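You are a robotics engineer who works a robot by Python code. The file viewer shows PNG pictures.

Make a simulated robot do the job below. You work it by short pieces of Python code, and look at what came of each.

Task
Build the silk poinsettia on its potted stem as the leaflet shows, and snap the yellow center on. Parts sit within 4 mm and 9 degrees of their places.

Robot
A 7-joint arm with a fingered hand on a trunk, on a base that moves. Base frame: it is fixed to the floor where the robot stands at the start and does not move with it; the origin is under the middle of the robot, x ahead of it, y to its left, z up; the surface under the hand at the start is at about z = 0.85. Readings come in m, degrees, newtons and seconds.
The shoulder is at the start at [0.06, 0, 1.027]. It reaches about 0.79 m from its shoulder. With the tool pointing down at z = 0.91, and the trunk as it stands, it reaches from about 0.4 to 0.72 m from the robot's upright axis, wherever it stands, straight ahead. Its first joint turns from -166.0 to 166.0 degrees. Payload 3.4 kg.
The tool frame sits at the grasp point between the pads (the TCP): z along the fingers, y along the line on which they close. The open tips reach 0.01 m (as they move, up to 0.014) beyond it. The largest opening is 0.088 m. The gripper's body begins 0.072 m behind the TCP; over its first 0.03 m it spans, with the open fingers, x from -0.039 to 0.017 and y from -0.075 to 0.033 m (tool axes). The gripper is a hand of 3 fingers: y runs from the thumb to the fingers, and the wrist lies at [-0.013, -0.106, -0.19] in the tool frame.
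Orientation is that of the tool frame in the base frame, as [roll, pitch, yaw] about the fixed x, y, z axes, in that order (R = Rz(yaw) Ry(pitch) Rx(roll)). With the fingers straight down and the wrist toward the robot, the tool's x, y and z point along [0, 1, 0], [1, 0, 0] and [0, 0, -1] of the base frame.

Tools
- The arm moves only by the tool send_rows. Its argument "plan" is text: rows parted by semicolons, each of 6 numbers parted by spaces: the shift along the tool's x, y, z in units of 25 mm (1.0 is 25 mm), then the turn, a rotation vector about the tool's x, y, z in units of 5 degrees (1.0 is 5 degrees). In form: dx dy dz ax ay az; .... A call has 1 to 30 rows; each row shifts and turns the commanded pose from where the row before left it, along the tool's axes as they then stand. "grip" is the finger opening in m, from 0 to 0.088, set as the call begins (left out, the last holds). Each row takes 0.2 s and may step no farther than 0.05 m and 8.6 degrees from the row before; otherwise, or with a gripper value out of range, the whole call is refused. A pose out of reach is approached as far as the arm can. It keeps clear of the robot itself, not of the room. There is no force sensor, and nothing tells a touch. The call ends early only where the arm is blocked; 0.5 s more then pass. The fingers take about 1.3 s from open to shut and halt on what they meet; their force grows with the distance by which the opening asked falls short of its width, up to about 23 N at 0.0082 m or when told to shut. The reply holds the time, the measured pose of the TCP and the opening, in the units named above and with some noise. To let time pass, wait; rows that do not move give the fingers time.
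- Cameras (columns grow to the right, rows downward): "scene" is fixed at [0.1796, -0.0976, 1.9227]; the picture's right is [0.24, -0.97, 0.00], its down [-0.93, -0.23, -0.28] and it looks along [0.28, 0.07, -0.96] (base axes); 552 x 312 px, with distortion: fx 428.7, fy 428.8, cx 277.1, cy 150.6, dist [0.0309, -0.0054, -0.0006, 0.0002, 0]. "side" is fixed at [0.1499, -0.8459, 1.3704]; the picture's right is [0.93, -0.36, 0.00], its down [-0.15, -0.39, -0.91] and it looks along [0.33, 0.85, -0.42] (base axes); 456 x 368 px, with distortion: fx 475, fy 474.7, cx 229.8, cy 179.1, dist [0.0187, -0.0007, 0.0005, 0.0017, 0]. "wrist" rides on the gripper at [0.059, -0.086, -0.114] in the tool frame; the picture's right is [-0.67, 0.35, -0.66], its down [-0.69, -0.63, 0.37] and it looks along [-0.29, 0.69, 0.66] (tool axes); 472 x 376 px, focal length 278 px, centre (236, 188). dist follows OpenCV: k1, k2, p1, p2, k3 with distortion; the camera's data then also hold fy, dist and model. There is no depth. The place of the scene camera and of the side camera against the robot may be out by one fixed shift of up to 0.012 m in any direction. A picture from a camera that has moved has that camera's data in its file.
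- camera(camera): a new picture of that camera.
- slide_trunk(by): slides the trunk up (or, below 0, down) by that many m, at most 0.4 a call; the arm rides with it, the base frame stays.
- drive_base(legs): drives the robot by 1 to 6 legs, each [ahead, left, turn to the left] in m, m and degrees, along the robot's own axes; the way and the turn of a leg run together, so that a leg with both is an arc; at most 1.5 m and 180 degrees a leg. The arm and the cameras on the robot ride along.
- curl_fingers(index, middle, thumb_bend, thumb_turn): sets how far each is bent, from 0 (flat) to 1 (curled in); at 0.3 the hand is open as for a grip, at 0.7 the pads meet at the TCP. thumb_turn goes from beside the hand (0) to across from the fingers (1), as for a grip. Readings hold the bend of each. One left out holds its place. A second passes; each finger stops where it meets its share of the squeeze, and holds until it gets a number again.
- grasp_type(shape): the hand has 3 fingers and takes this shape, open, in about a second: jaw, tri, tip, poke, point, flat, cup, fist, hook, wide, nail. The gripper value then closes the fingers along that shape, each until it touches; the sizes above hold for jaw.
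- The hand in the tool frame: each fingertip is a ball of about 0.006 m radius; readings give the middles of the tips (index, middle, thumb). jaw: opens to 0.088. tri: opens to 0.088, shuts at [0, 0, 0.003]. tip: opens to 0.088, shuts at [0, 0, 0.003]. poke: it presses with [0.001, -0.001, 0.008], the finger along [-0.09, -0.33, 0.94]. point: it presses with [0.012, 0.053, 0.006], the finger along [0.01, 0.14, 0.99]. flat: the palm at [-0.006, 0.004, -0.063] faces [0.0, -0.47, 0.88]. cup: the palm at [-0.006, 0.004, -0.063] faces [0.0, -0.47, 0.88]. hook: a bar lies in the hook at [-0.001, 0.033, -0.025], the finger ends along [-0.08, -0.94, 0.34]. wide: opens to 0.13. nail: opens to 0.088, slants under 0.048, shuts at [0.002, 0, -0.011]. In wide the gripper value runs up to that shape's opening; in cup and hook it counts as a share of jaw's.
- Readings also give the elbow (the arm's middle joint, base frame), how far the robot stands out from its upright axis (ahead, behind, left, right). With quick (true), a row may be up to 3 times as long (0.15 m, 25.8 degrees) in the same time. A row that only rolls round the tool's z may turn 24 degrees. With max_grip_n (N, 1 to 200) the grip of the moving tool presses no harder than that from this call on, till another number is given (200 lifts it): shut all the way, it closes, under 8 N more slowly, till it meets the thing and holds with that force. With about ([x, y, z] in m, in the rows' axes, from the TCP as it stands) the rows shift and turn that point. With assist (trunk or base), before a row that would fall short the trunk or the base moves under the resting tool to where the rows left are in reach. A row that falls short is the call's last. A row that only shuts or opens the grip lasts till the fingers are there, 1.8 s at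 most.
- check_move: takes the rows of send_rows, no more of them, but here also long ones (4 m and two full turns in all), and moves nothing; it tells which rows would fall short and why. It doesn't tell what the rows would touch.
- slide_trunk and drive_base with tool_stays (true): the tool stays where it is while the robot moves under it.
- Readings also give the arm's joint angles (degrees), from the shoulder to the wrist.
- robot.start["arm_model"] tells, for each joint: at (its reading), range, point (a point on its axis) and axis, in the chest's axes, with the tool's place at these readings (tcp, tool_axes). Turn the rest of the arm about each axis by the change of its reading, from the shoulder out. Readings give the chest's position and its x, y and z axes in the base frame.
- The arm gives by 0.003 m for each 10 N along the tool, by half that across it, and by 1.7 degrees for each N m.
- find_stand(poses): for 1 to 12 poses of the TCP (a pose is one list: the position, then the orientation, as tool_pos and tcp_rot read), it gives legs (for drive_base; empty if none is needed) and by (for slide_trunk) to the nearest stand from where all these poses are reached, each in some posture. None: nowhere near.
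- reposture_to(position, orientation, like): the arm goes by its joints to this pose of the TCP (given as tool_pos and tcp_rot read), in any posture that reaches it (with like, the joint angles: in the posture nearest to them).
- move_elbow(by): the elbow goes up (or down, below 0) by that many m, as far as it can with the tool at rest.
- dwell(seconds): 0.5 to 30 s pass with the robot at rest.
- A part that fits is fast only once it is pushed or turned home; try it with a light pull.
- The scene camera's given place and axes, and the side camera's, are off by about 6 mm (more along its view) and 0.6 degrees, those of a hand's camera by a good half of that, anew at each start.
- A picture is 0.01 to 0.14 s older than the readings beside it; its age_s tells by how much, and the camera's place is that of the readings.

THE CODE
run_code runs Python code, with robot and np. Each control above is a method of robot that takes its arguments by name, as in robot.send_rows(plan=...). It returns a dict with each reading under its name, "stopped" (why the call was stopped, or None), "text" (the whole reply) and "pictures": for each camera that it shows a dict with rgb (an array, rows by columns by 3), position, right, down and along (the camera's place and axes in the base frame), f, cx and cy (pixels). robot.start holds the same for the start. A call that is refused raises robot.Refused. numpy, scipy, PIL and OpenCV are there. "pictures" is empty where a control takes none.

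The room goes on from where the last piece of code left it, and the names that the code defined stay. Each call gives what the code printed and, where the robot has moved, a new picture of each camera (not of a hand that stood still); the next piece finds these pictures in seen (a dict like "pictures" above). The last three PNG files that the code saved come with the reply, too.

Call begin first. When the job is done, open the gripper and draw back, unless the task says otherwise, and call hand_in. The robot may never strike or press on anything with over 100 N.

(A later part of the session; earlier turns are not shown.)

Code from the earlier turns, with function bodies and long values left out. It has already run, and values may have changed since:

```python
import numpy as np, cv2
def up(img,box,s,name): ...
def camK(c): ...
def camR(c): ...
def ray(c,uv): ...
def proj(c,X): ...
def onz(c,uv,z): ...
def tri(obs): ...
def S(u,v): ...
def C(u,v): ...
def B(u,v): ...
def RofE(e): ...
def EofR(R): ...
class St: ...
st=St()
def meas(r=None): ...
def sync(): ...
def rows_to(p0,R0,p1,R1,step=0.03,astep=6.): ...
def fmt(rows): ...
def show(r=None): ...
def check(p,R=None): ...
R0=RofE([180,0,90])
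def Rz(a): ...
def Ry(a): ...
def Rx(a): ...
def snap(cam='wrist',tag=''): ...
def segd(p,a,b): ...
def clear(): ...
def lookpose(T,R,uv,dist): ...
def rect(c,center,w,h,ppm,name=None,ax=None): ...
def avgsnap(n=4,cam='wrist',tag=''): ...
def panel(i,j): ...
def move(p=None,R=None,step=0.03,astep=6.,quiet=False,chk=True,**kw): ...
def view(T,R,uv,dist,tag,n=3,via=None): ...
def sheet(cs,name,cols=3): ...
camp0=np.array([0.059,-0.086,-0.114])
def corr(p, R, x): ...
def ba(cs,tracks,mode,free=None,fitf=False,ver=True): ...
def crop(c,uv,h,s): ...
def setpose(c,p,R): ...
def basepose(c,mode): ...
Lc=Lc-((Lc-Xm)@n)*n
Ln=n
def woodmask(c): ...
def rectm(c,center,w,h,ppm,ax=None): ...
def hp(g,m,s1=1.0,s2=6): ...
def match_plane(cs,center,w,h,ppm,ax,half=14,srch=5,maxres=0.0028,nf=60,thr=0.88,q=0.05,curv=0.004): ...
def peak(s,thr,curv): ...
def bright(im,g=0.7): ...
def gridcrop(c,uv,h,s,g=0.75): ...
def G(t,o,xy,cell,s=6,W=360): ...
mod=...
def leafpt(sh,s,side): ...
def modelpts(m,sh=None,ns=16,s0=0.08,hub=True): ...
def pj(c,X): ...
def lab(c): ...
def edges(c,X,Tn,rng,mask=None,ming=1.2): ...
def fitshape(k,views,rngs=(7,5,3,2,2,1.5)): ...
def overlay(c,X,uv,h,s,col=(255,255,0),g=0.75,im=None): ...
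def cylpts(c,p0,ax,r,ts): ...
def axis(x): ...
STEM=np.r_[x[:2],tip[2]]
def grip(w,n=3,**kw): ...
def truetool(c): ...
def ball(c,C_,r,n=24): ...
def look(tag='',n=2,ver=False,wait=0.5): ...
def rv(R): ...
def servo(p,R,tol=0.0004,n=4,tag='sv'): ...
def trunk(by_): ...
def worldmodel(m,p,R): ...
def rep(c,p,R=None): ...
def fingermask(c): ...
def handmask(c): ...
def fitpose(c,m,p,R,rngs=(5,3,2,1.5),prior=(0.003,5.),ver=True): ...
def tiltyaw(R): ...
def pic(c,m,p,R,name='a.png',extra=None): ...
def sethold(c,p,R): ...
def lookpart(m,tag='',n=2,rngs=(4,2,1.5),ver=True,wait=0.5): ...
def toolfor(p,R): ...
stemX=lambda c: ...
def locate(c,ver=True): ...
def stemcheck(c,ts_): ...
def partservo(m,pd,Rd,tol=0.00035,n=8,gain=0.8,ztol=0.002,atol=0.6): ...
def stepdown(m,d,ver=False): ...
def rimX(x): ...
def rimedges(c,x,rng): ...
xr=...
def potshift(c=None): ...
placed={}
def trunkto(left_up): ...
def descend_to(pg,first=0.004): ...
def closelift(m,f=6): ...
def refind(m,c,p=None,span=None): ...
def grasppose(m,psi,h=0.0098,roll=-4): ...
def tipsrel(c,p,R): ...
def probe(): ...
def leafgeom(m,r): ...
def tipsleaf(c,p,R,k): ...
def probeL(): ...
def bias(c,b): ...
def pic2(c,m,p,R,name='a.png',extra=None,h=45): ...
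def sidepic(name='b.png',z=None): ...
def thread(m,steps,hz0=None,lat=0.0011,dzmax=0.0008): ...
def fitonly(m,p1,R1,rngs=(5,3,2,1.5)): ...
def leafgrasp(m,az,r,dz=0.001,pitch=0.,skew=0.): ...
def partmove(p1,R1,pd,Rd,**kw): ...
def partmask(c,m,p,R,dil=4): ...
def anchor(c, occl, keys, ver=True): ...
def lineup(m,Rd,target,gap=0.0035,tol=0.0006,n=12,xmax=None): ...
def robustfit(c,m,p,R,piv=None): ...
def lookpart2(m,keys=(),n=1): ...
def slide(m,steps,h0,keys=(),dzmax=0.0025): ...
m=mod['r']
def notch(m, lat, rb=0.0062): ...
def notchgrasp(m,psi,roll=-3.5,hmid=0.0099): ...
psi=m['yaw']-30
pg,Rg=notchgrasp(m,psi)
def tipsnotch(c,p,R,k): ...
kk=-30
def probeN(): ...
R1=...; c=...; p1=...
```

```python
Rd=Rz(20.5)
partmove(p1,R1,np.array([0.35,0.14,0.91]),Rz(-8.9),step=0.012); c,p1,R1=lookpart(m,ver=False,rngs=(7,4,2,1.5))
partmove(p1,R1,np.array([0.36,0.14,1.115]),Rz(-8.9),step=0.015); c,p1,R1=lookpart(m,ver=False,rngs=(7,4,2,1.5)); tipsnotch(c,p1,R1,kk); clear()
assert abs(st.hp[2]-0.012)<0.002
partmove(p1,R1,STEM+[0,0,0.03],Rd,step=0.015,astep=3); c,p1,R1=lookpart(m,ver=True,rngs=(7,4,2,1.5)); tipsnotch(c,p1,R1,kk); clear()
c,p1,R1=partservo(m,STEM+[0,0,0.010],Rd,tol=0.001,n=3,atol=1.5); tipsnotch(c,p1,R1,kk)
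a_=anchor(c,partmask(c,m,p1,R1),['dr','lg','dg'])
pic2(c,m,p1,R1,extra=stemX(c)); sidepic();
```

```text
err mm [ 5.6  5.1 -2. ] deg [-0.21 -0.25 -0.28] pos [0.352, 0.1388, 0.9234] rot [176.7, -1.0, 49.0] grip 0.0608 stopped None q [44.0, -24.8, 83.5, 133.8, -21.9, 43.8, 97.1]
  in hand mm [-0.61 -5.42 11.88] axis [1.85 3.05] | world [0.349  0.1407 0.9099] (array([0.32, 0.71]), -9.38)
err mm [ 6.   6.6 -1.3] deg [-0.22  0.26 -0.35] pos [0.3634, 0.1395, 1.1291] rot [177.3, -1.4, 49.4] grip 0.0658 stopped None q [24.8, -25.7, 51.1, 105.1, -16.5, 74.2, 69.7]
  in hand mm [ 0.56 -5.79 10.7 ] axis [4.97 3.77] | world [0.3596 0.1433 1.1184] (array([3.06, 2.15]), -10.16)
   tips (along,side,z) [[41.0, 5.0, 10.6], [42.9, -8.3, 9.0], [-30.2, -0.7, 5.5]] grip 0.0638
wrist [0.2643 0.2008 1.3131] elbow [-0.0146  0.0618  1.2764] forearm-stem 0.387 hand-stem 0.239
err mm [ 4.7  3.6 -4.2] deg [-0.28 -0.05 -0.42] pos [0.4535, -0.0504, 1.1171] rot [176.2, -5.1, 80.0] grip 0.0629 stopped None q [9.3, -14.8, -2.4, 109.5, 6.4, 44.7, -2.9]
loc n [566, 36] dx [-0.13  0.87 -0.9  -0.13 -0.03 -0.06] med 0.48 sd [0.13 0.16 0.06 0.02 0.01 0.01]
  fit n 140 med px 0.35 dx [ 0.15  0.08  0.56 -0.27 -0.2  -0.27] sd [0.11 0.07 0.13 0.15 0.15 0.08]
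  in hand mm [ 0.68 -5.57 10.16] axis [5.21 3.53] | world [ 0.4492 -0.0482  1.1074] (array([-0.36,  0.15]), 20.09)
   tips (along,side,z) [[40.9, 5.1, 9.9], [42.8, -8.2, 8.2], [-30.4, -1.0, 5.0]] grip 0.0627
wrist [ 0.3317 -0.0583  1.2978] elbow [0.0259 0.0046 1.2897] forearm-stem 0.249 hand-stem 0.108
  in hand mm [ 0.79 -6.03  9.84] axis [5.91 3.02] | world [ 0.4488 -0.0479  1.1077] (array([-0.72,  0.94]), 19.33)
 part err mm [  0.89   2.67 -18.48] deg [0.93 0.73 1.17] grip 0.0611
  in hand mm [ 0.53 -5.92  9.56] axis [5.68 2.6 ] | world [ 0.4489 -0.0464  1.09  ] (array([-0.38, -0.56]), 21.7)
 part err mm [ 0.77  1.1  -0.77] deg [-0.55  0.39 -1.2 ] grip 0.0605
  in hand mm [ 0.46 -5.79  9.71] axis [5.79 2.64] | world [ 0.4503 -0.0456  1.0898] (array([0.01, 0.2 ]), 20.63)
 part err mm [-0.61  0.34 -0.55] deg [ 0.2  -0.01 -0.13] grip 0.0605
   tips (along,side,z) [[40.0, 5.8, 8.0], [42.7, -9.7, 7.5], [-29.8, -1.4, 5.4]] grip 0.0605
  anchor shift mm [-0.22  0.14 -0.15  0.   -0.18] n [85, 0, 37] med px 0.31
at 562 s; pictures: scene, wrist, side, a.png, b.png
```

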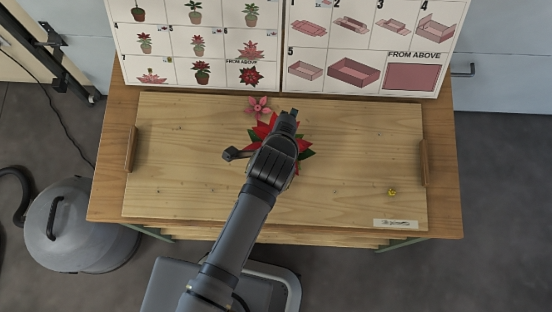

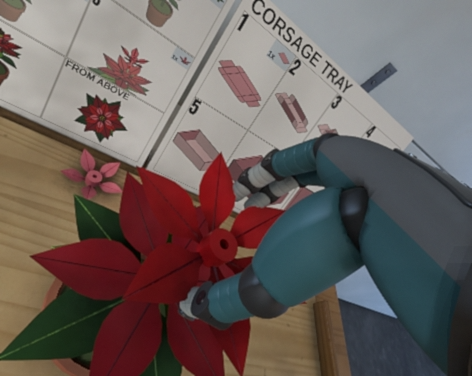

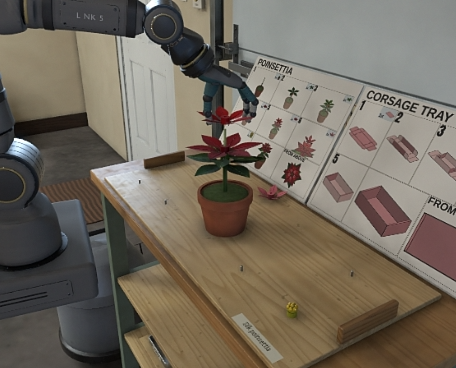

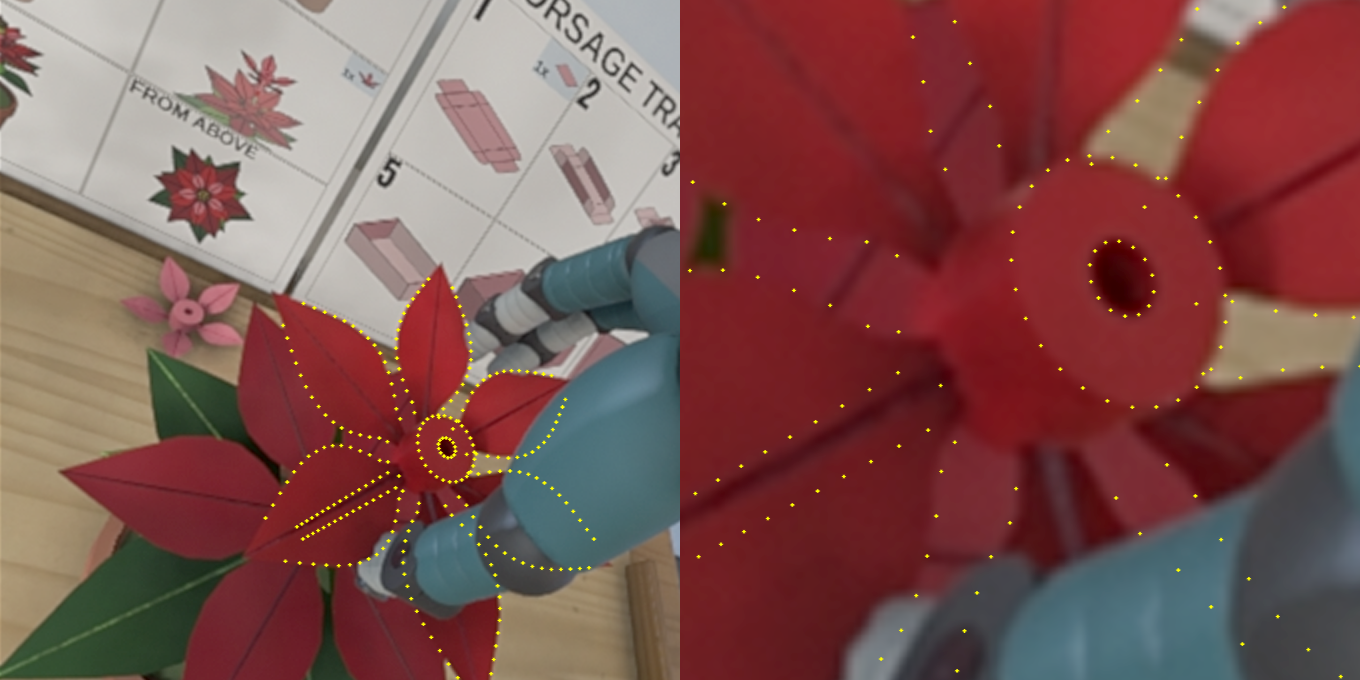

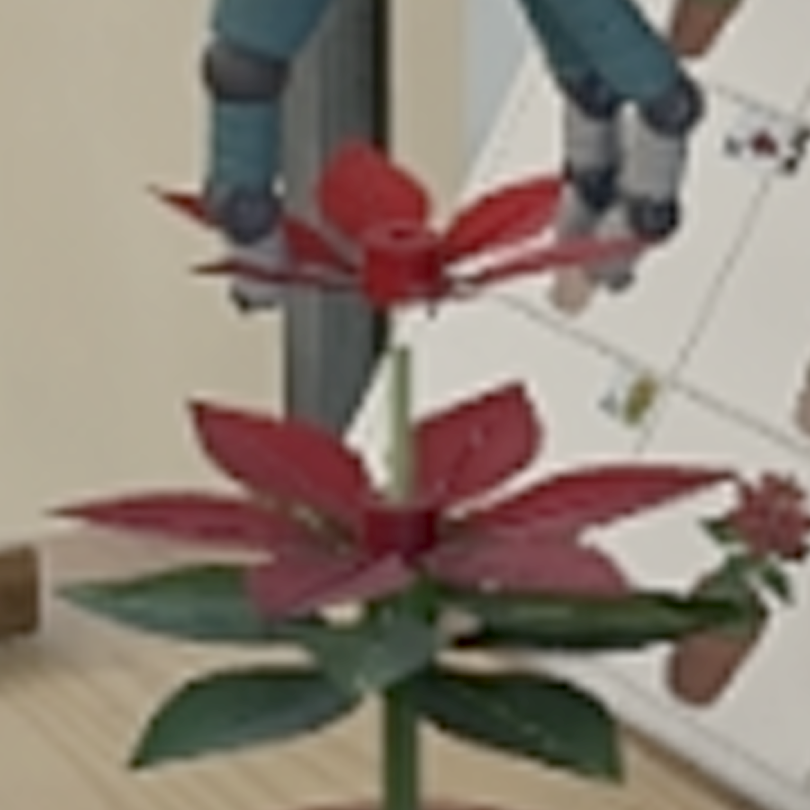

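```python
BI=np.array([-0.0002,0.00015,0])
c,p1,R1,ok=lineup(m,Rd,STEM+BI,gap=0.002,tol=0.0005,n=8)
if ok:
    h0=st.hp.copy(); c,p1,R1,ok=slide(m,[p1[2]-STEM[2]+0.003,0.002,0.003],h0,['dr','dg'],dzmax=0.001); tipsnotch(c,p1,R1,kk); potshift()
pic2(c,m,p1,R1,extra=stemX(c))
```

```text
in hand mm [ 0.45 -5.8   9.73] axis [5.76 2.64] | world [ 0.4503 -0.0456  1.0897] (array([-0.  ,  0.16]), 20.66)
 err mm [-0.78  0.49 -8.48] grip 0.0605
  in hand mm [ 0.67 -6.16  9.28] axis [5.5  2.52] | world [ 0.4506 -0.0456  1.0818] (array([-0.15, -0.07]), 20.63)
 err mm [-1.13  0.45 -0.6 ] grip 0.0605
  in hand mm [ 0.86 -6.32  9.1 ] axis [5.23 2.61] | world [ 0.4492 -0.0446  1.0818] (array([-0.12, -0.36]), 20.64)
 err mm [ 0.27 -0.54 -0.56] grip 0.0605
  in hand mm [ 0.77 -6.22  9.22] axis [5.34 2.58] | world [ 0.4501 -0.0459  1.0816] (array([-0.12, -0.25]), 20.66)
 err mm [-0.63  0.74 -0.38] grip 0.0605
  in hand mm [ 0.81 -6.21  9.2 ] axis [5.25 2.59] | world [ 0.4489 -0.0449  1.0824] (array([-0.14, -0.34]), 20.7)
 err mm [ 0.52 -0.18 -1.17] grip 0.0605
  in hand mm [ 0.69 -6.14  9.28] axis [5.42 2.54] | world [ 0.4499 -0.0463  1.0822] (array([-0.15, -0.16]), 20.65)
 err mm [-0.43  1.18 -0.97] grip 0.0605
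  in hand mm [ 0.81 -6.23  9.14] axis [5.34 2.5 ] | world [ 0.4499 -0.0444  1.0813] (array([-0.19, -0.23]), 20.7)
 err mm [-0.45 -0.72 -0.1 ] grip 0.0605
  in hand mm [ 0.88 -6.32  9.02] axis [5.18 2.55] | world [ 0.4494 -0.0449  1.0813] (array([-0.19, -0.41]), 20.64)
 err mm [ 0.07 -0.26 -0.06] grip 0.0605
vs tip [-0.72  0.37 -2.27] anchor [-0.2   0.09] (array([-0.2 ,  0.04]), 20.87) in hand [ 0.86 -5.92  8.51] TCP [ 454.1  -47.5 1085.6]
vs tip [-0.06 -0.1  -4.49] anchor [-0.2   0.05] (array([-0.33,  0.45]), 21.05) in hand [ 0.68 -5.76  8.55] TCP [ 454.6  -47.8 1083.5]
vs tip [-0.03  0.08 -7.41] anchor [-0.09  0.11] (array([-0.25,  0.66]), 21.08) in hand [ 0.65 -5.76  8.34] TCP [ 454.7  -47.6 1080.3]
   tips (along,side,z) [[40.6, 4.7, 7.2], [43.2, -8.6, 6.0], [-28.8, -0.9, 4.3]] grip 0.0582
  pot shift mm (side; wrist) [array([ 0.16, -0.04])]
at 573 s; pictures: scene, wrist, side, a.png
```

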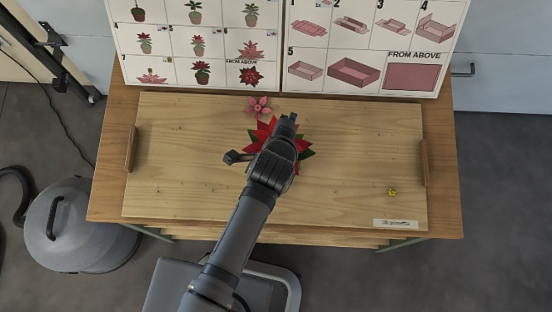

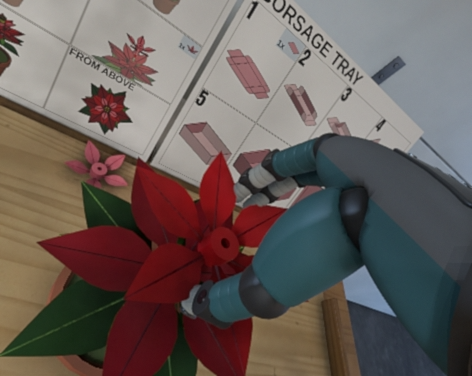

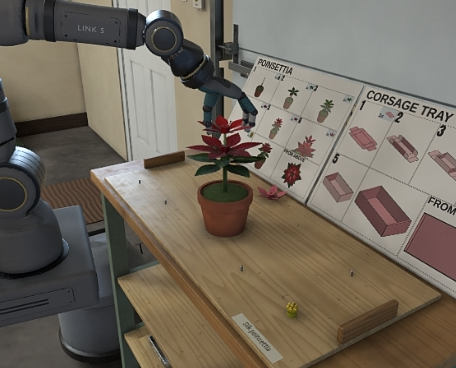

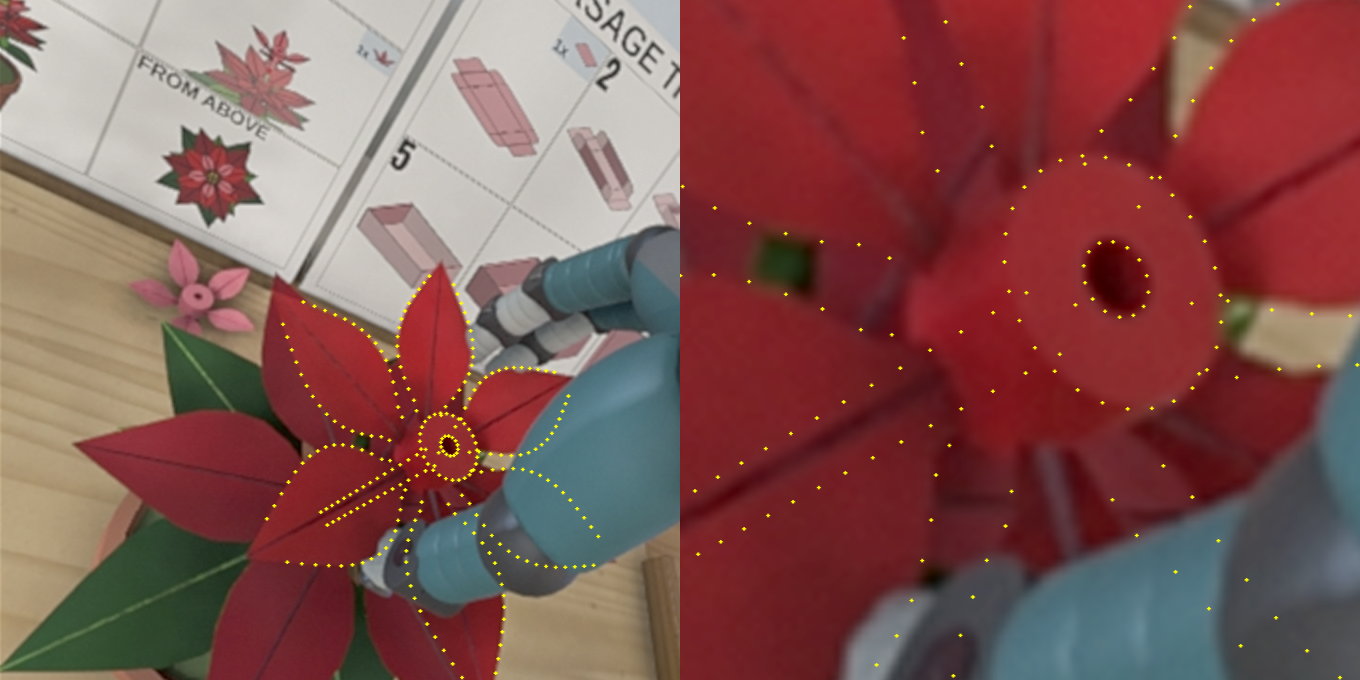

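```python
h0=st.hp.copy()
c,p1,R1,ok=slide(m,[0.005,0.010,0.007],h0,['dr','dg'],dzmax=0.002); tipsnotch(c,p1,R1,kk)
if ok:
    c,p1,R1,ok=slide(m,[p1[2]-1.0438-0.003],h0,['dr','dg'],dzmax=0.003); tipsnotch(c,p1,R1,kk); potshift()
pic2(c,m,p1,R1,extra=stemX(c)); sidepic();
```

```text
vs tip [  0.27   0.1  -11.75] anchor [-0.08  0.05] (array([-0.36,  1.16]), 21.26) in hand [ 0.54 -5.44  8.3 ] TCP [ 454.7  -47.4 1076. ]
vs tip [ -0.66   0.5  -21.45] anchor [-0.27 -0.01] (array([-0.4 ,  0.32]), 20.82) in hand [ 1.34 -6.11  7.62] TCP [ 454.3  -47.8 1065.5]
vs tip [ -0.46   0.82 -28.51] anchor [-0.27  0.05] (array([-0.5 ,  0.19]), 20.73) in hand [ 1.22 -6.12  7.52] TCP [ 454.6  -47.4 1058.4]
   tips (along,side,z) [[40.3, 5.8, 7.2], [41.1, -10.1, 4.6], [-29.3, -1.1, 3.2]] grip 0.0573
vs tip [ -0.56   0.96 -31.67] anchor [-0.25  0.11] (array([-0.28,  0.05]), 20.85) in hand [ 1.28 -6.2   7.29] TCP [ 454.5  -47.3 1055. ]
   tips (along,side,z) [[40.4, 5.7, 7.1], [41.1, -10.2, 4.6], [-29.3, -1.1, 2.9]] grip 0.0572
  pot shift mm (side; wrist) [array([ 0.15, -0.02])]
at 579 s; pictures: scene, wrist, side, a.png, b.png
```

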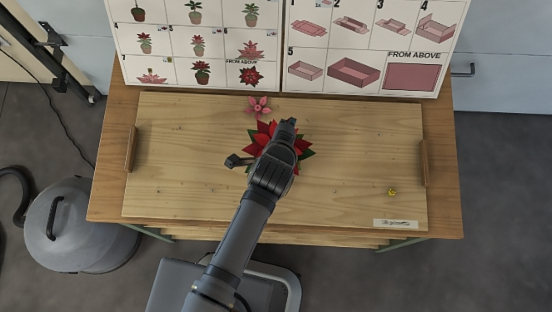

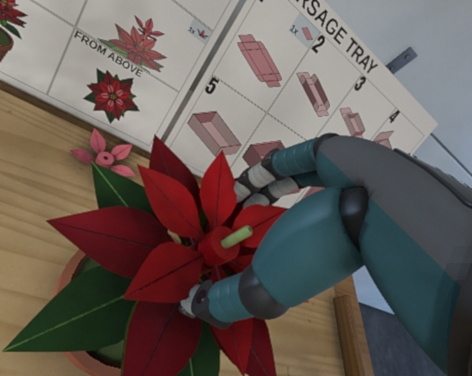

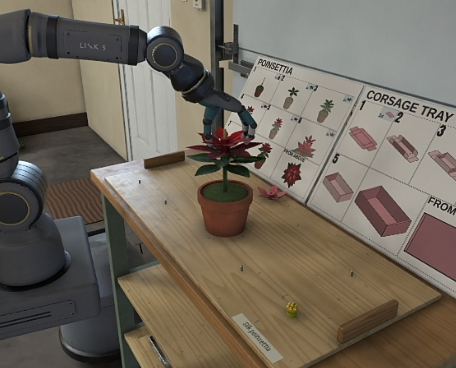

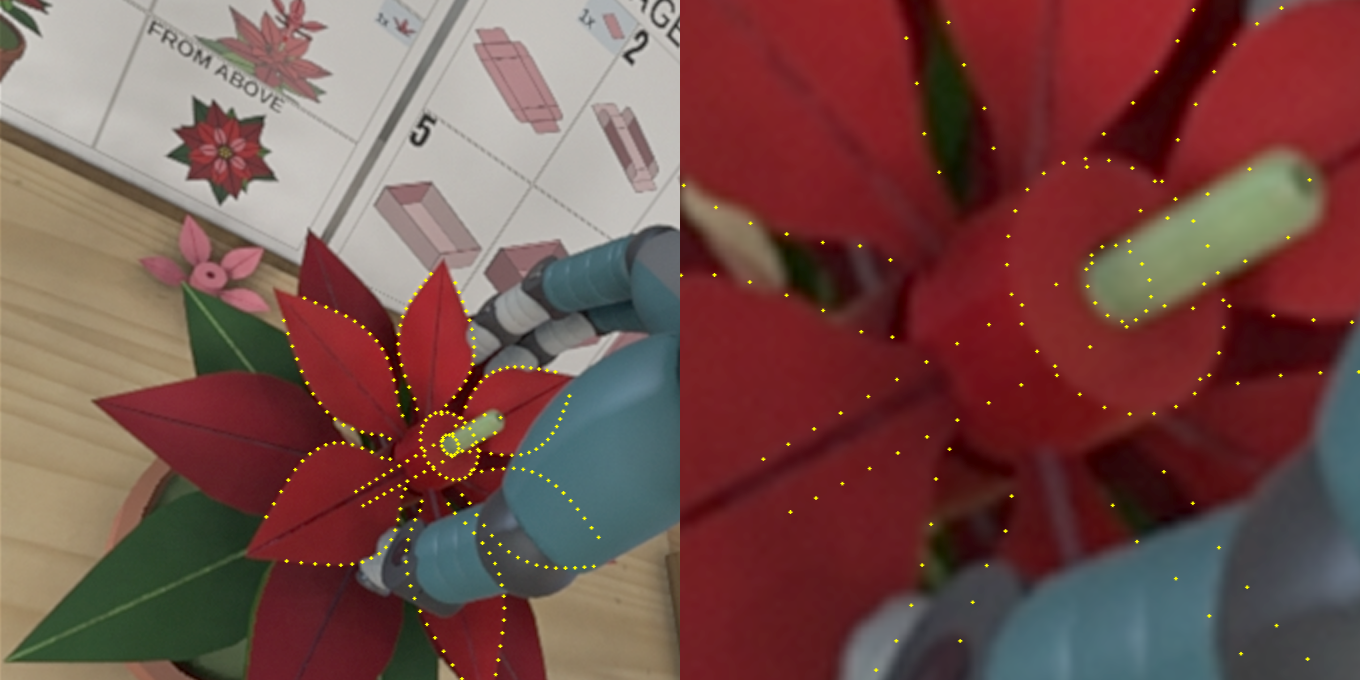

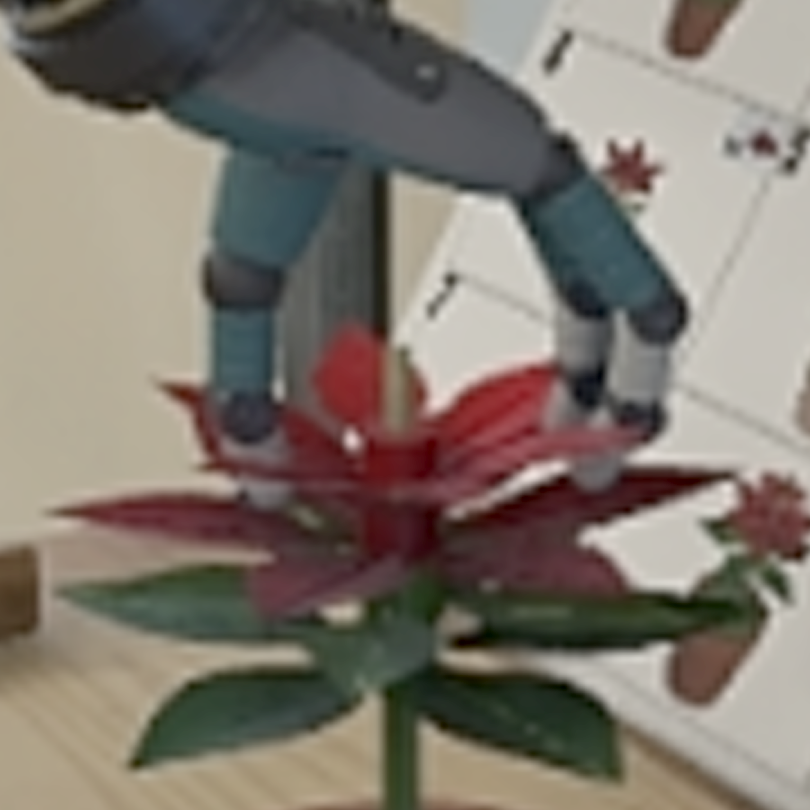

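```python
grip(0.080,6); c,p1,R1=fitonly(m,p1-[0,0,0.0035],R1,(7,4,2,1.5)); tipsnotch(c,p1,R1,kk); anchor(c,partmask(c,m,p1,R1),['dr','dg'])
trunk(0.008); c,p1,R1=fitonly(m,p1,R1); tipsnotch(c,p1,R1,kk)
trunk(0.05); c,p1,R1=fitonly(m,p1,R1); anchor(c,partmask(c,m,p1,R1),['dr','lg','dg']); potshift()
pic2(c,m,p1,R1); sidepic(); print(st.last['trunk travel left (down, up)'])
```

```text
grip 0.08 -> 0.0802 [0.33, 0.34, 0.33, 0.98] [[0.0071, 0.0461, 0.0034], [-0.0065, 0.0455, 0.004], [0.0007, -0.0466, 0.0018]] None
  part [ 0.4492 -0.0444  1.0446] (array([-0.14,  0.04]), 20.33)
   tips (along,side,z) [[52.0, 5.6, 9.6], [51.4, -7.9, 7.7], [-40.7, -0.6, 6.5]] grip 0.0802
  anchor shift mm [-0.24  0.03 -0.24 -0.26] n [59, 36] med px 0.19
  part [ 0.4492 -0.0444  1.0447] (array([-0.23,  0.14]), 20.36)
   tips (along,side,z) [[52.3, 5.1, 17.2], [51.7, -8.4, 15.3], [-40.4, -1.0, 14.3]] grip 0.0802
  part [ 0.4489 -0.0442  1.0452] (array([-0.05, -0.11]), 20.3)
  anchor shift mm [-0.22  0.12 -0.14  0.   -0.19] n [62, 0, 30] med px 0.22
  pot shift mm (side; wrist) [array([ 0.1 , -0.01])]
[-0.516, 0.074]
at 585 s; pictures: scene, wrist, side, a.png, b.png
```

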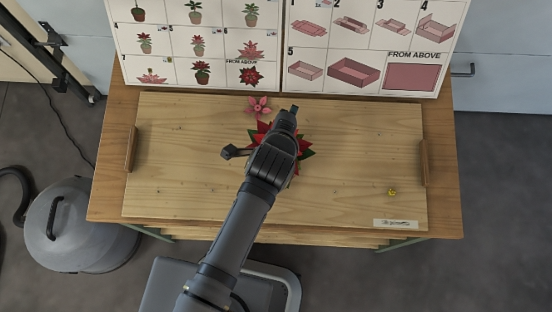

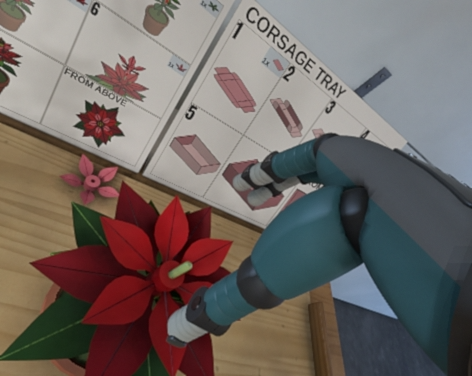

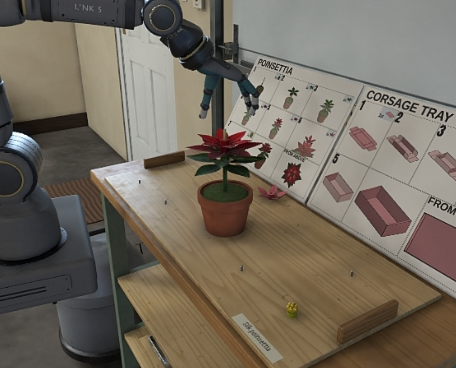

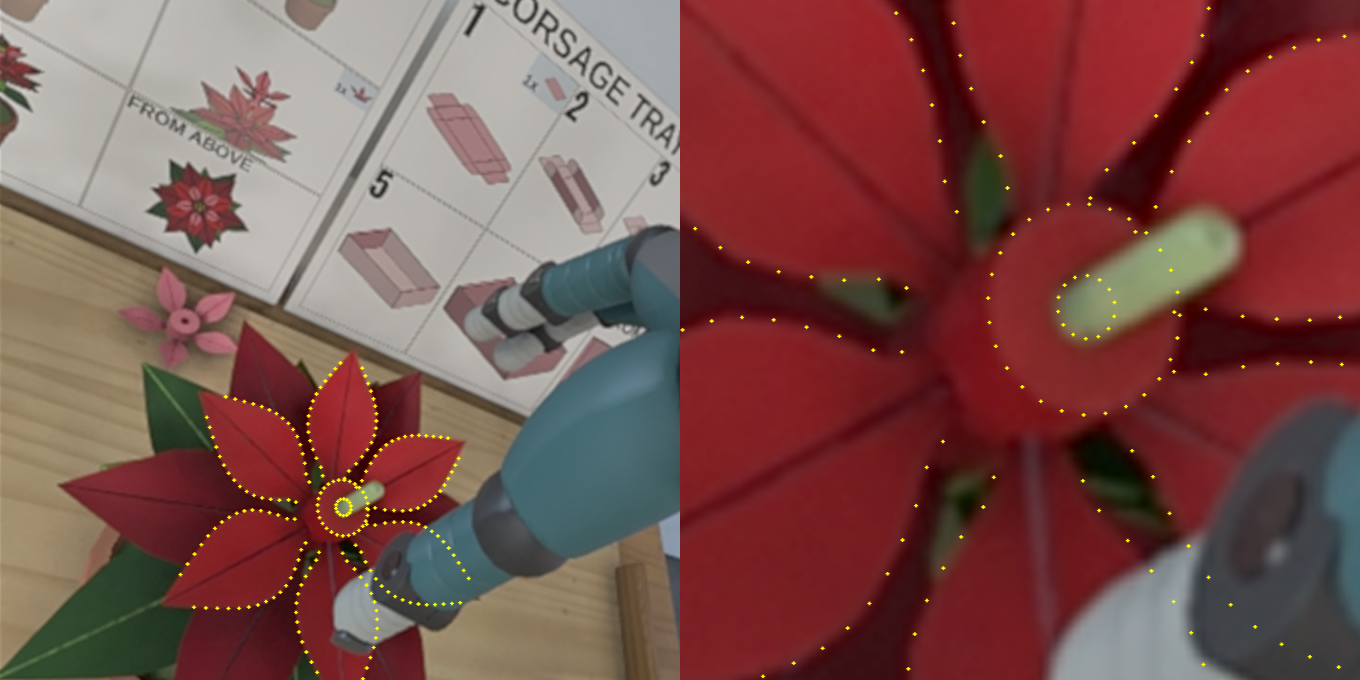

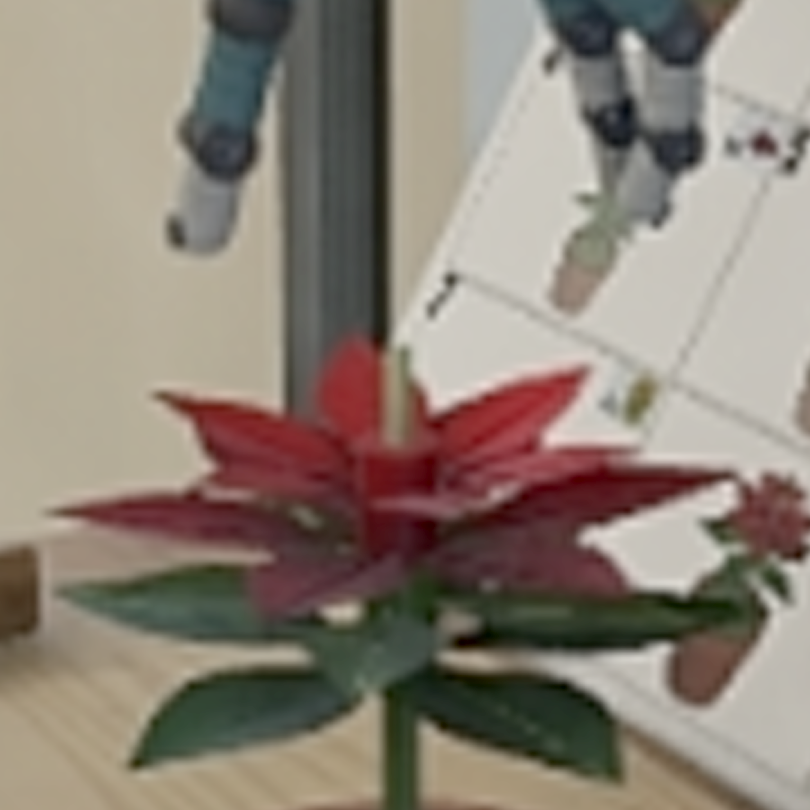

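```python
placed['r']=(np.r_[STEM[:2],1.0438],Rz(20.3))
def flowerpts():
    out=[STEM[None]]
    for k,(p,R) in placed.items():
        mm=mod[k]; s_=np.linspace(0.3,1.12,8)
        for i in range(mm['n']):
            for sd_ in(1,-1): out.append(leafpt(mm['sh'],s_,sd_)@(R@Rz(360*i/mm['n'])).T+p)
    out.append(rimX(xr)); return np.vstack(out)
def segds(Pp,a,b):
    t=np.clip((Pp-a)@(b-a)/((b-a)@(b-a)),0,1); return np.linalg.norm(Pp-(a+t[:,None]*(b-a)),axis=1).min()
def clr(p=None,R=None,e=None,ver=True):
    if p is None: p,R=meas()
    e=np.array(st.last['elbow']) if e is None else e
    F=flowerpts(); T_=lambda v:p+R@np.array(v); w=T_([-0.013,-0.106,-0.19])
    d=dict(fore=segds(F,e,w)-0.045,wrist=np.linalg.norm(F-w,axis=1).min()-0.055,base=segds(F,w,T_([-0.011,-0.05,-0.115]))-0.042,palm=segds(F,T_([-0.011,-0.05,-0.1]),T_([-0.003,0.03,-0.065]))-0.028,thumb=segds(F,T_([0,-0.04,-0.07]),T_([0,-0.04,-0.01]))-0.013,cam=np.linalg.norm(F-T_(camp0),axis=1).min()-0.035)
    if ver: print('  clearance',{k:round(float(v),3) for k,v in d.items()},'elbow',e)
    return min(d.values())
m=mod['pk']; kk=-72; az=m['yaw']+kk
pg,Rg,w,z=leafgrasp(m,az,0.0253,dz=0.0015,pitch=25,skew=4); print(pg,EofR(Rg),w,z)
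for nm,t in [('index',[0.002,0.019,-0.011]),('thumb',[0.001,-0.02,-0.012]),('knuckle',[0.002,-0.038,-0.012])]:
    print(nm,np.round((pg+Rg@np.array(t)-m['p'])@Rz(az)*1000,1))
clr(pg,Rg,np.array([0.22,0.03,1.25]))
move(st.p+[0,0,0.03],quiet=True)
st.last=robot.grasp_type(shape='nail'); grip(0.028,5,max_grip_n=200)
move([0.54,0.08,1.13],Rg); trunkto(0.05); clr(); show()
check(pg+[0,0.03,0.03],Rg)
```

```text
[0.5963 0.0115 0.8631] [-178.1369   24.9349   90.1166] 0.008722287144278227 0.011647606045853538
index [22.6 18.9 12. ]
thumb [ 25.5 -20.   14.5]
knuckle [ 25.7 -38.   14.6]
  clearance {'fore': 0.012, 'wrist': 0.003, 'base': 0.003, 'palm': 0.049, 'thumb': 0.07, 'cam': 0.07} elbow [0.22 0.03 1.25]
grip 0.028 -> 0.0281 [0.68, 0.93, 0.5, 1.0] [[0.0007, 0.0201, -0.0105], [-0.0069, -0.0028, -0.0394], [0.0008, -0.0207, -0.0105]] None
err mm [ 6.1  2.3 -5. ] deg [ 0.13  0.03 -0.33] pos [0.5461, 0.0823, 1.125] rot [-178.1, 24.8, 89.8] grip 0.0281 stopped None q [-5.6, 16.6, 20.2, 76.2, -43.0, 66.6, 25.9]
  clearance {'fore': 0.244, 'wrist': 0.246, 'base': 0.186, 'palm': 0.173, 'thumb': 0.117, 'cam': 0.205} elbow [0.1609 0.0248 1.3069]
pos [0.5456, 0.0821, 1.1479] rot [-178.1, 24.8, 89.9] grip 0.0281 stopped None q [-5.8, 16.4, 19.8, 76.8, -42.8, 66.1, 26.0]
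every row is in reach
fingertips at the last pose, as now bent (base frame): [[0.622, 0.049, 0.897], [0.6, 0.054, 0.927], [0.581, 0.049, 0.898]]
at 592 s; pictures: scene, wrist, side
```

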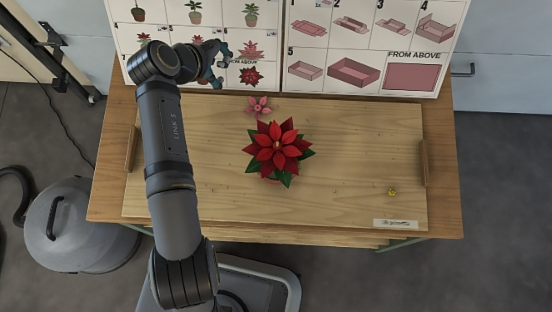

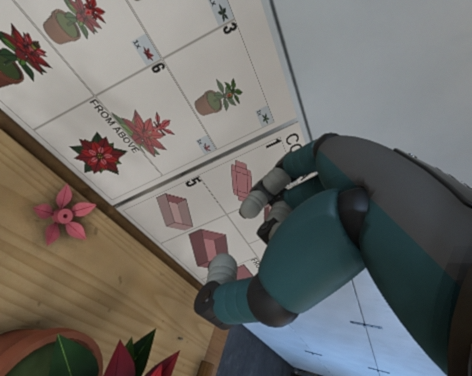

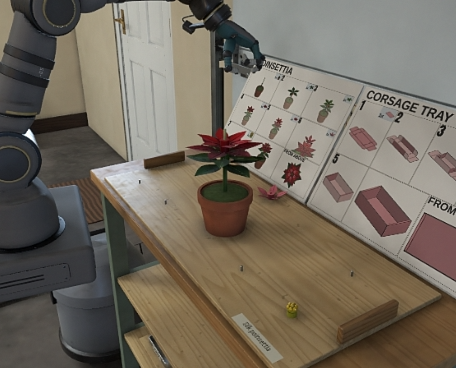

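```python
gf=m['yaw']-36; gt=m['yaw']+180
A_=Rz(gt)@np.array([0.020,0,0]); B_=Rz(gf)@np.array([0.030,0,0]); mid=(A_+B_)/2; psi=np.degrees(np.arctan2(*(B_-A_)[[1,0]])); print(psi,mid,np.linalg.norm(B_-A_))
for roll in (0,-4,-7):
    Rg=Rz(psi)@Ry(roll)@R0; pg=m['p']+mid+[0,0,0.0098]-Rg@np.array([-0.0002,-0.0004,0.0029]); print(roll,pg); clr(pg,Rg,np.array([0.23,0.05,1.25]))
gt2=m['yaw']+108
A2=Rz(gt2)@np.array([0.020,0,0]); mid2=(A2+B_)/2; psi2=np.degrees(np.arctan2(*(B_-A2)[[1,0]])); print(psi2,mid2)
Rg2=Rz(psi2)@Ry(-5)@R0; pg2=m['p']+mid2+[0,0,0.0098]-Rg2@np.array([-0.0002,-0.0004,0.0029]); clr(pg2,Rg2,np.array([0.25,0.05,1.22])); print('cam-leaflet',(pg2+Rg2@camp0-Lc)@Ln)
check(pg+[0,0.02,0.03],Rg); check(pg2+[0,0.0,0.0],Rg2)
```

```text
-44.013479014845814 [-0.0014 -0.009   0.    ] 0.04765312574480227
0 [0.5976 0.0325 0.8723]
  clearance {'fore': 0.037, 'wrist': 0.028, 'base': 0.02, 'palm': 0.049, 'thumb': 0.089, 'cam': 0.1} elbow [0.23 0.05 1.25]
-4 [0.5974 0.0327 0.8723]
  clearance {'fore': 0.037, 'wrist': 0.03, 'base': 0.02, 'palm': 0.049, 'thumb': 0.089, 'cam': 0.102} elbow [0.23 0.05 1.25]
-7 [0.5973 0.0328 0.8723]
  clearance {'fore': 0.038, 'wrist': 0.031, 'base': 0.021, 'palm': 0.05, 'thumb': 0.089, 'cam': 0.104} elbow [0.23 0.05 1.25]
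-72.57732375411956 [ 0.0086 -0.0028  0.    ]
  clearance {'fore': 0.064, 'wrist': 0.088, 'base': 0.067, 'palm': 0.085, 'thumb': 0.121, 'cam': 0.151} elbow [0.25 0.05 1.22]
cam-leaflet 0.06299158252343118
every row is in reach
fingertips at the last pose, as now bent (base frame): [[0.617, 0.043, 0.91], [0.592, 0.055, 0.936], [0.588, 0.071, 0.905]]
every row is in reach
fingertips at the last pose, as now bent (base frame): [[0.62, 0.023, 0.88], [0.604, 0.045, 0.906], [0.608, 0.062, 0.876]]
at 592 s; pictures: scene, wrist, side
```

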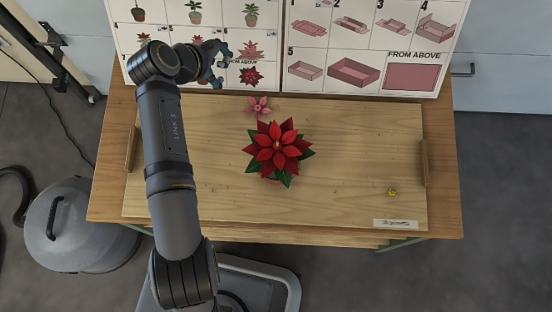

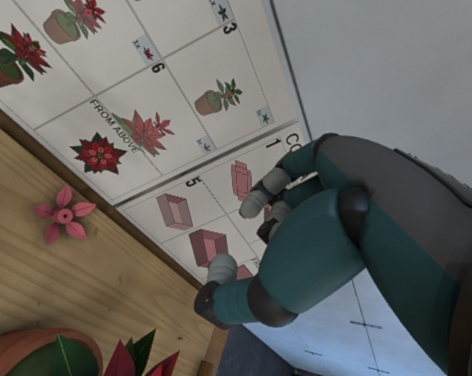

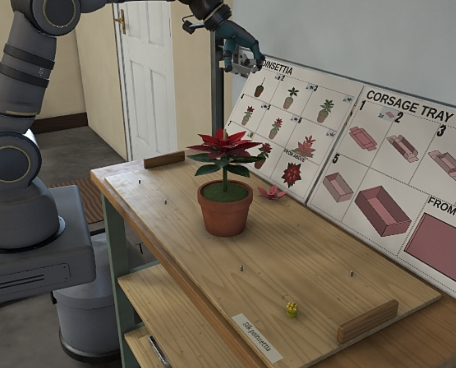

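```python
pg,Rg=pg2,Rg2
st.last=robot.grasp_type(shape='tri'); grip(0.058,4)
move([0.57,0.10,1.08],Rg); clr()
move([0.585,0.075,0.98],Rg); clr()
c=look(ver=True); move(st.p+(pg+[0,0,0.045]-c['Tp']),quiet=True); clr()
c=servo(pg+[0,0,0.03],Rg,tol=0.0008,n=4); clr(); show()
def tipsedge(c,m,p,R):
    t=((c['Tp']+c['tips']@c['TR'].T)-p)@R; s_=np.linspace(0,1.12,120)
    E=np.vstack([leafpt(m['sh'],s_,sd_)@Rz(360*i/m['n']).T for i in range(m['n']) for sd_ in (1,-1)]); out=[]
    for v in t:
        d=np.linalg.norm(E[:,:2]-v[:2],axis=1); j=d.argmin()
        out.append('rho %.1f az %.0f z %.1f (edge %.1f away, z %.1f)'%(np.hypot(*v[:2])*1000,np.degrees(np.arctan2(v[1],v[0])),v[2]*1000,d[j]*1000,E[j,2]*1000))
    print('    '+' | '.join(out),'grip',st.last['grip_width'])
p1,R1=fitpose(c,m,m['p'],Rz(m['yaw'])); tipsedge(c,m,p1,R1); pic(c,m,p1,R1)
```

```text
grip 0.058 -> 0.0591 [0.43, 0.44, 0.43, 0.99] [[0.0072, 0.0353, 0.003], [-0.0066, 0.0354, 0.002], [-0.0003, -0.0354, 0.0028]] None
err mm [ 6.2  2.3 -5.2] deg [ 0.09 -0.29 -0.32] pos [0.5762, 0.1023, 1.0748] rot [175.0, -0.3, 17.1] grip 0.059 stopped None q [-21.0, 42.7, 7.4, 49.9, -46.5, 94.3, 98.9]
  clearance {'fore': 0.187, 'wrist': 0.233, 'base': 0.161, 'palm': 0.111, 'thumb': 0.132, 'cam': 0.224} elbow [0.244  0.0781 1.2351]
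err mm [ 4.2  3.7 -4.2] deg [ 0.09 -0.29 -0.02] pos [0.5892, 0.0787, 0.9758] rot [175.0, -0.3, 17.4] grip 0.059 stopped None q [-18.4, 45.9, 5.5, 62.7, -46.6, 80.2, 107.3]
  clearance {'fore': 0.131, 'wrist': 0.155, 'base': 0.095, 'palm': 0.071, 'thumb': 0.108, 'cam': 0.176} elbow [0.263  0.0695 1.2222]
loc n [161, 14] dx [-0.22 -0.08  0.8   0.12 -0.04  0.01] med 0.40 sd [0.13 0.1  0.07 0.02 0.03 0.02]
  clearance {'fore': 0.079, 'wrist': 0.101, 'base': 0.065, 'palm': 0.073, 'thumb': 0.103, 'cam': 0.149} elbow [0.2804 0.0566 1.1996]
 servo err mm [ -1.58   1.57 -15.09] deg [-0.05  0.25  0.12]
 servo err mm [ 0.59 -0.09  2.28] deg [ 0.2  -0.19  0.13]
 servo err mm [-0.02  0.27  0.2 ] deg [ 0.19 -0.17  0.13]
  clearance {'fore': 0.073, 'wrist': 0.098, 'base': 0.063, 'palm': 0.076, 'thumb': 0.107, 'cam': 0.148} elbow [0.2837 0.0574 1.1944]
pos [0.6053, 0.0397, 0.9028] rot [175.0, 0.2, 17.3] grip 0.059 stopped None q [-13.7, 53.4, 5.5, 63.8, -49.7, 71.7, 110.0]
  fit n 133 med px 0.13 dx [-0.3  -0.48 -0.39 -0.42  0.21  0.01] sd [0.08 0.33 0.41 0.27 0.27 0.09]
    rho 43.3 az -30 z 41.9 (edge 16.8 away, z 13.4) | rho 40.9 az -49 z 43.9 (edge 11.9 away, z 14.3) | rho 30.9 az 115 z 36.5 (edge 6.6 away, z 11.7) grip 0.059
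at 604 s; pictures: scene, wrist, side, a.png
```

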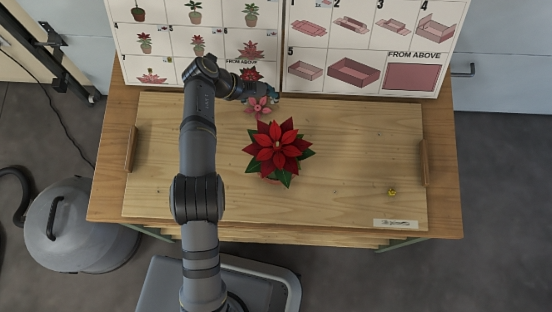

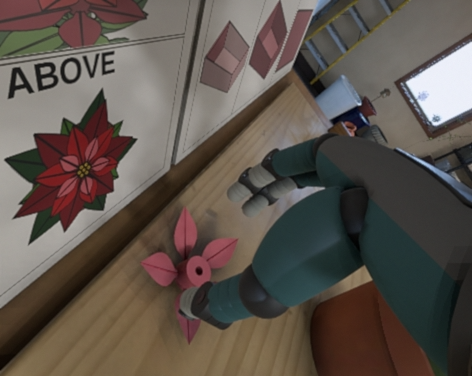

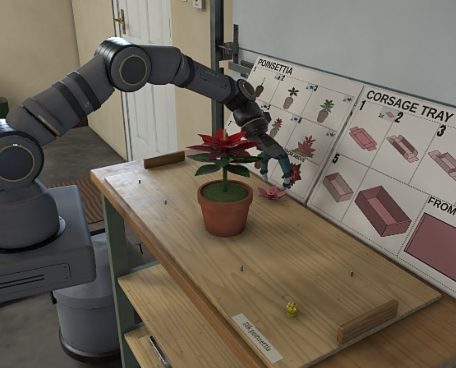

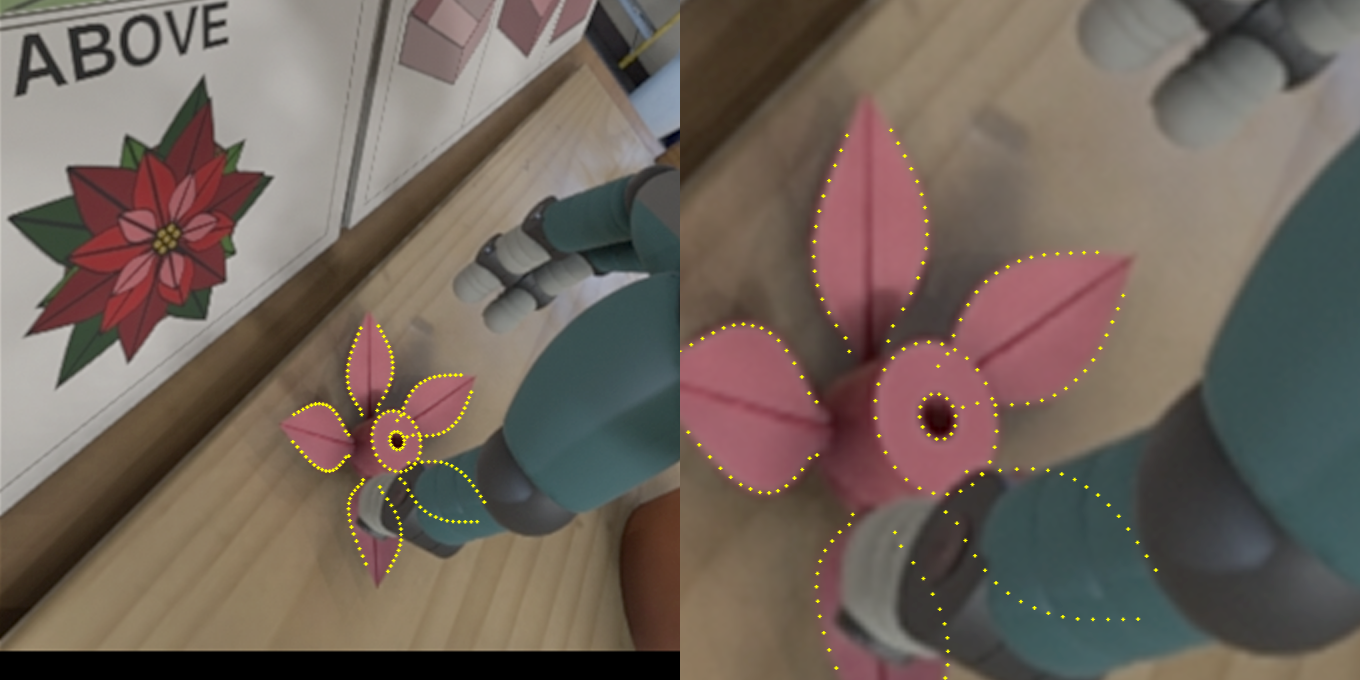

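```python
grip(0.066,4)
def probeP():
    c=look(); p1,R1=fitpose(c,m,st.pp,st.pR,rngs=(8,5,3,2,1.5),ver=False); st.pp,st.pR=p1,R1; print('TCP-err',np.round((c['Tp']-pg)*1000,2),'part',np.round((p1-m['p'])*1000,2),tiltyaw(R1)); tipsedge(c,m,p1,R1); return c,p1,R1
st.pp,st.pR=m['p'],Rz(m['yaw'])
trunk(pg[2]+0.007-c['Tp'][2]); c,p1,R1=probeP(); clr()
trunk(pg[2]+0.0008-c['Tp'][2]); c,p1,R1=probeP(); clr()
grip(0.05,4,max_grip_n=3); c,p1,R1=probeP()
grip(0.0,6,max_grip_n=3); c,p1,R1=probeP(); sethold(c,p1,R1)
pic(c,m,p1,R1)
```

```text
grip 0.066 -> 0.0673 [0.4, 0.4, 0.39, 0.99] [[0.0069, 0.0387, 0.0035], [-0.0069, 0.0394, 0.0029], [0.0, -0.0401, 0.0033]] None
TCP-err [ 0.75 -1.03  6.79] part [-0.32 -0.8  -0.42] (array([0.48, 0.62]), -22.23)
    rho 47.4 az -32 z 19.7 (edge 20.9 away, z 13.7) | rho 45.6 az -49 z 20.3 (edge 15.4 away, z 17.8) | rho 34.7 az 115 z 13.4 (edge 9.0 away, z 12.8) grip 0.0673
  clearance {'fore': 0.055, 'wrist': 0.091, 'base': 0.067, 'palm': 0.084, 'thumb': 0.118, 'cam': 0.151} elbow [0.2845 0.056  1.1691]
TCP-err [ 0.81 -0.57  0.8 ] part [-0.18 -1.11 -0.65] (array([0.43, 0.73]), -22.22)
    rho 46.8 az -31 z 13.9 (edge 20.1 away, z 13.8) | rho 44.8 az -48 z 14.5 (edge 15.2 away, z 17.8) | rho 35.5 az 115 z 7.7 (edge 9.6 away, z 12.9) grip 0.0673
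  clearance {'fore': 0.053, 'wrist': 0.088, 'base': 0.066, 'palm': 0.084, 'thumb': 0.119, 'cam': 0.15} elbow [0.2841 0.0564 1.1676]
grip 0.05 -> 0.05 [0.47, 0.47, 0.48, 1.0] [[0.0071, 0.0308, 0.0042], [-0.0071, 0.0315, 0.0031], [0.0, -0.0313, 0.0027]] None
TCP-err [ 0.83 -0.58  0.82] part [-0.27 -1.2  -0.64] (array([0.25, 0.77]), -20.95)
    rho 39.6 az -28 z 12.5 (edge 12.8 away, z 13.2) | rho 36.9 az -49 z 13.6 (edge 8.5 away, z 13.7) | rho 27.2 az 109 z 9.0 (edge 6.4 away, z 10.4) grip 0.05
grip 0.0 -> 0.0288 [0.52, 0.69, 0.51, 1.0] [[0.0079, 0.0253, 0.0042], [-0.0075, 0.0051, 0.0041], [0.0004, -0.03, 0.0026]] None
TCP-err [ 0.8  -0.5   0.75] part [-1.67 -1.7  -0.3 ] (array([-1.61,  2.64]), -24.65)
    rho 34.8 az -16 z 10.9 (edge 4.1 away, z 14.4) | rho 13.0 az -39 z 10.9 (edge 3.2 away, z 2.8) | rho 23.5 az 108 z 9.3 (edge 5.2 away, z 9.0) grip 0.0276
  in hand mm [-10.3   -6.18  13.29] axis [-0.88  2.21] | world [0.5969 0.0399 0.8593] (array([-1.61,  2.64]), -24.65)
at 612 s; pictures: scene, wrist, side, a.png
```

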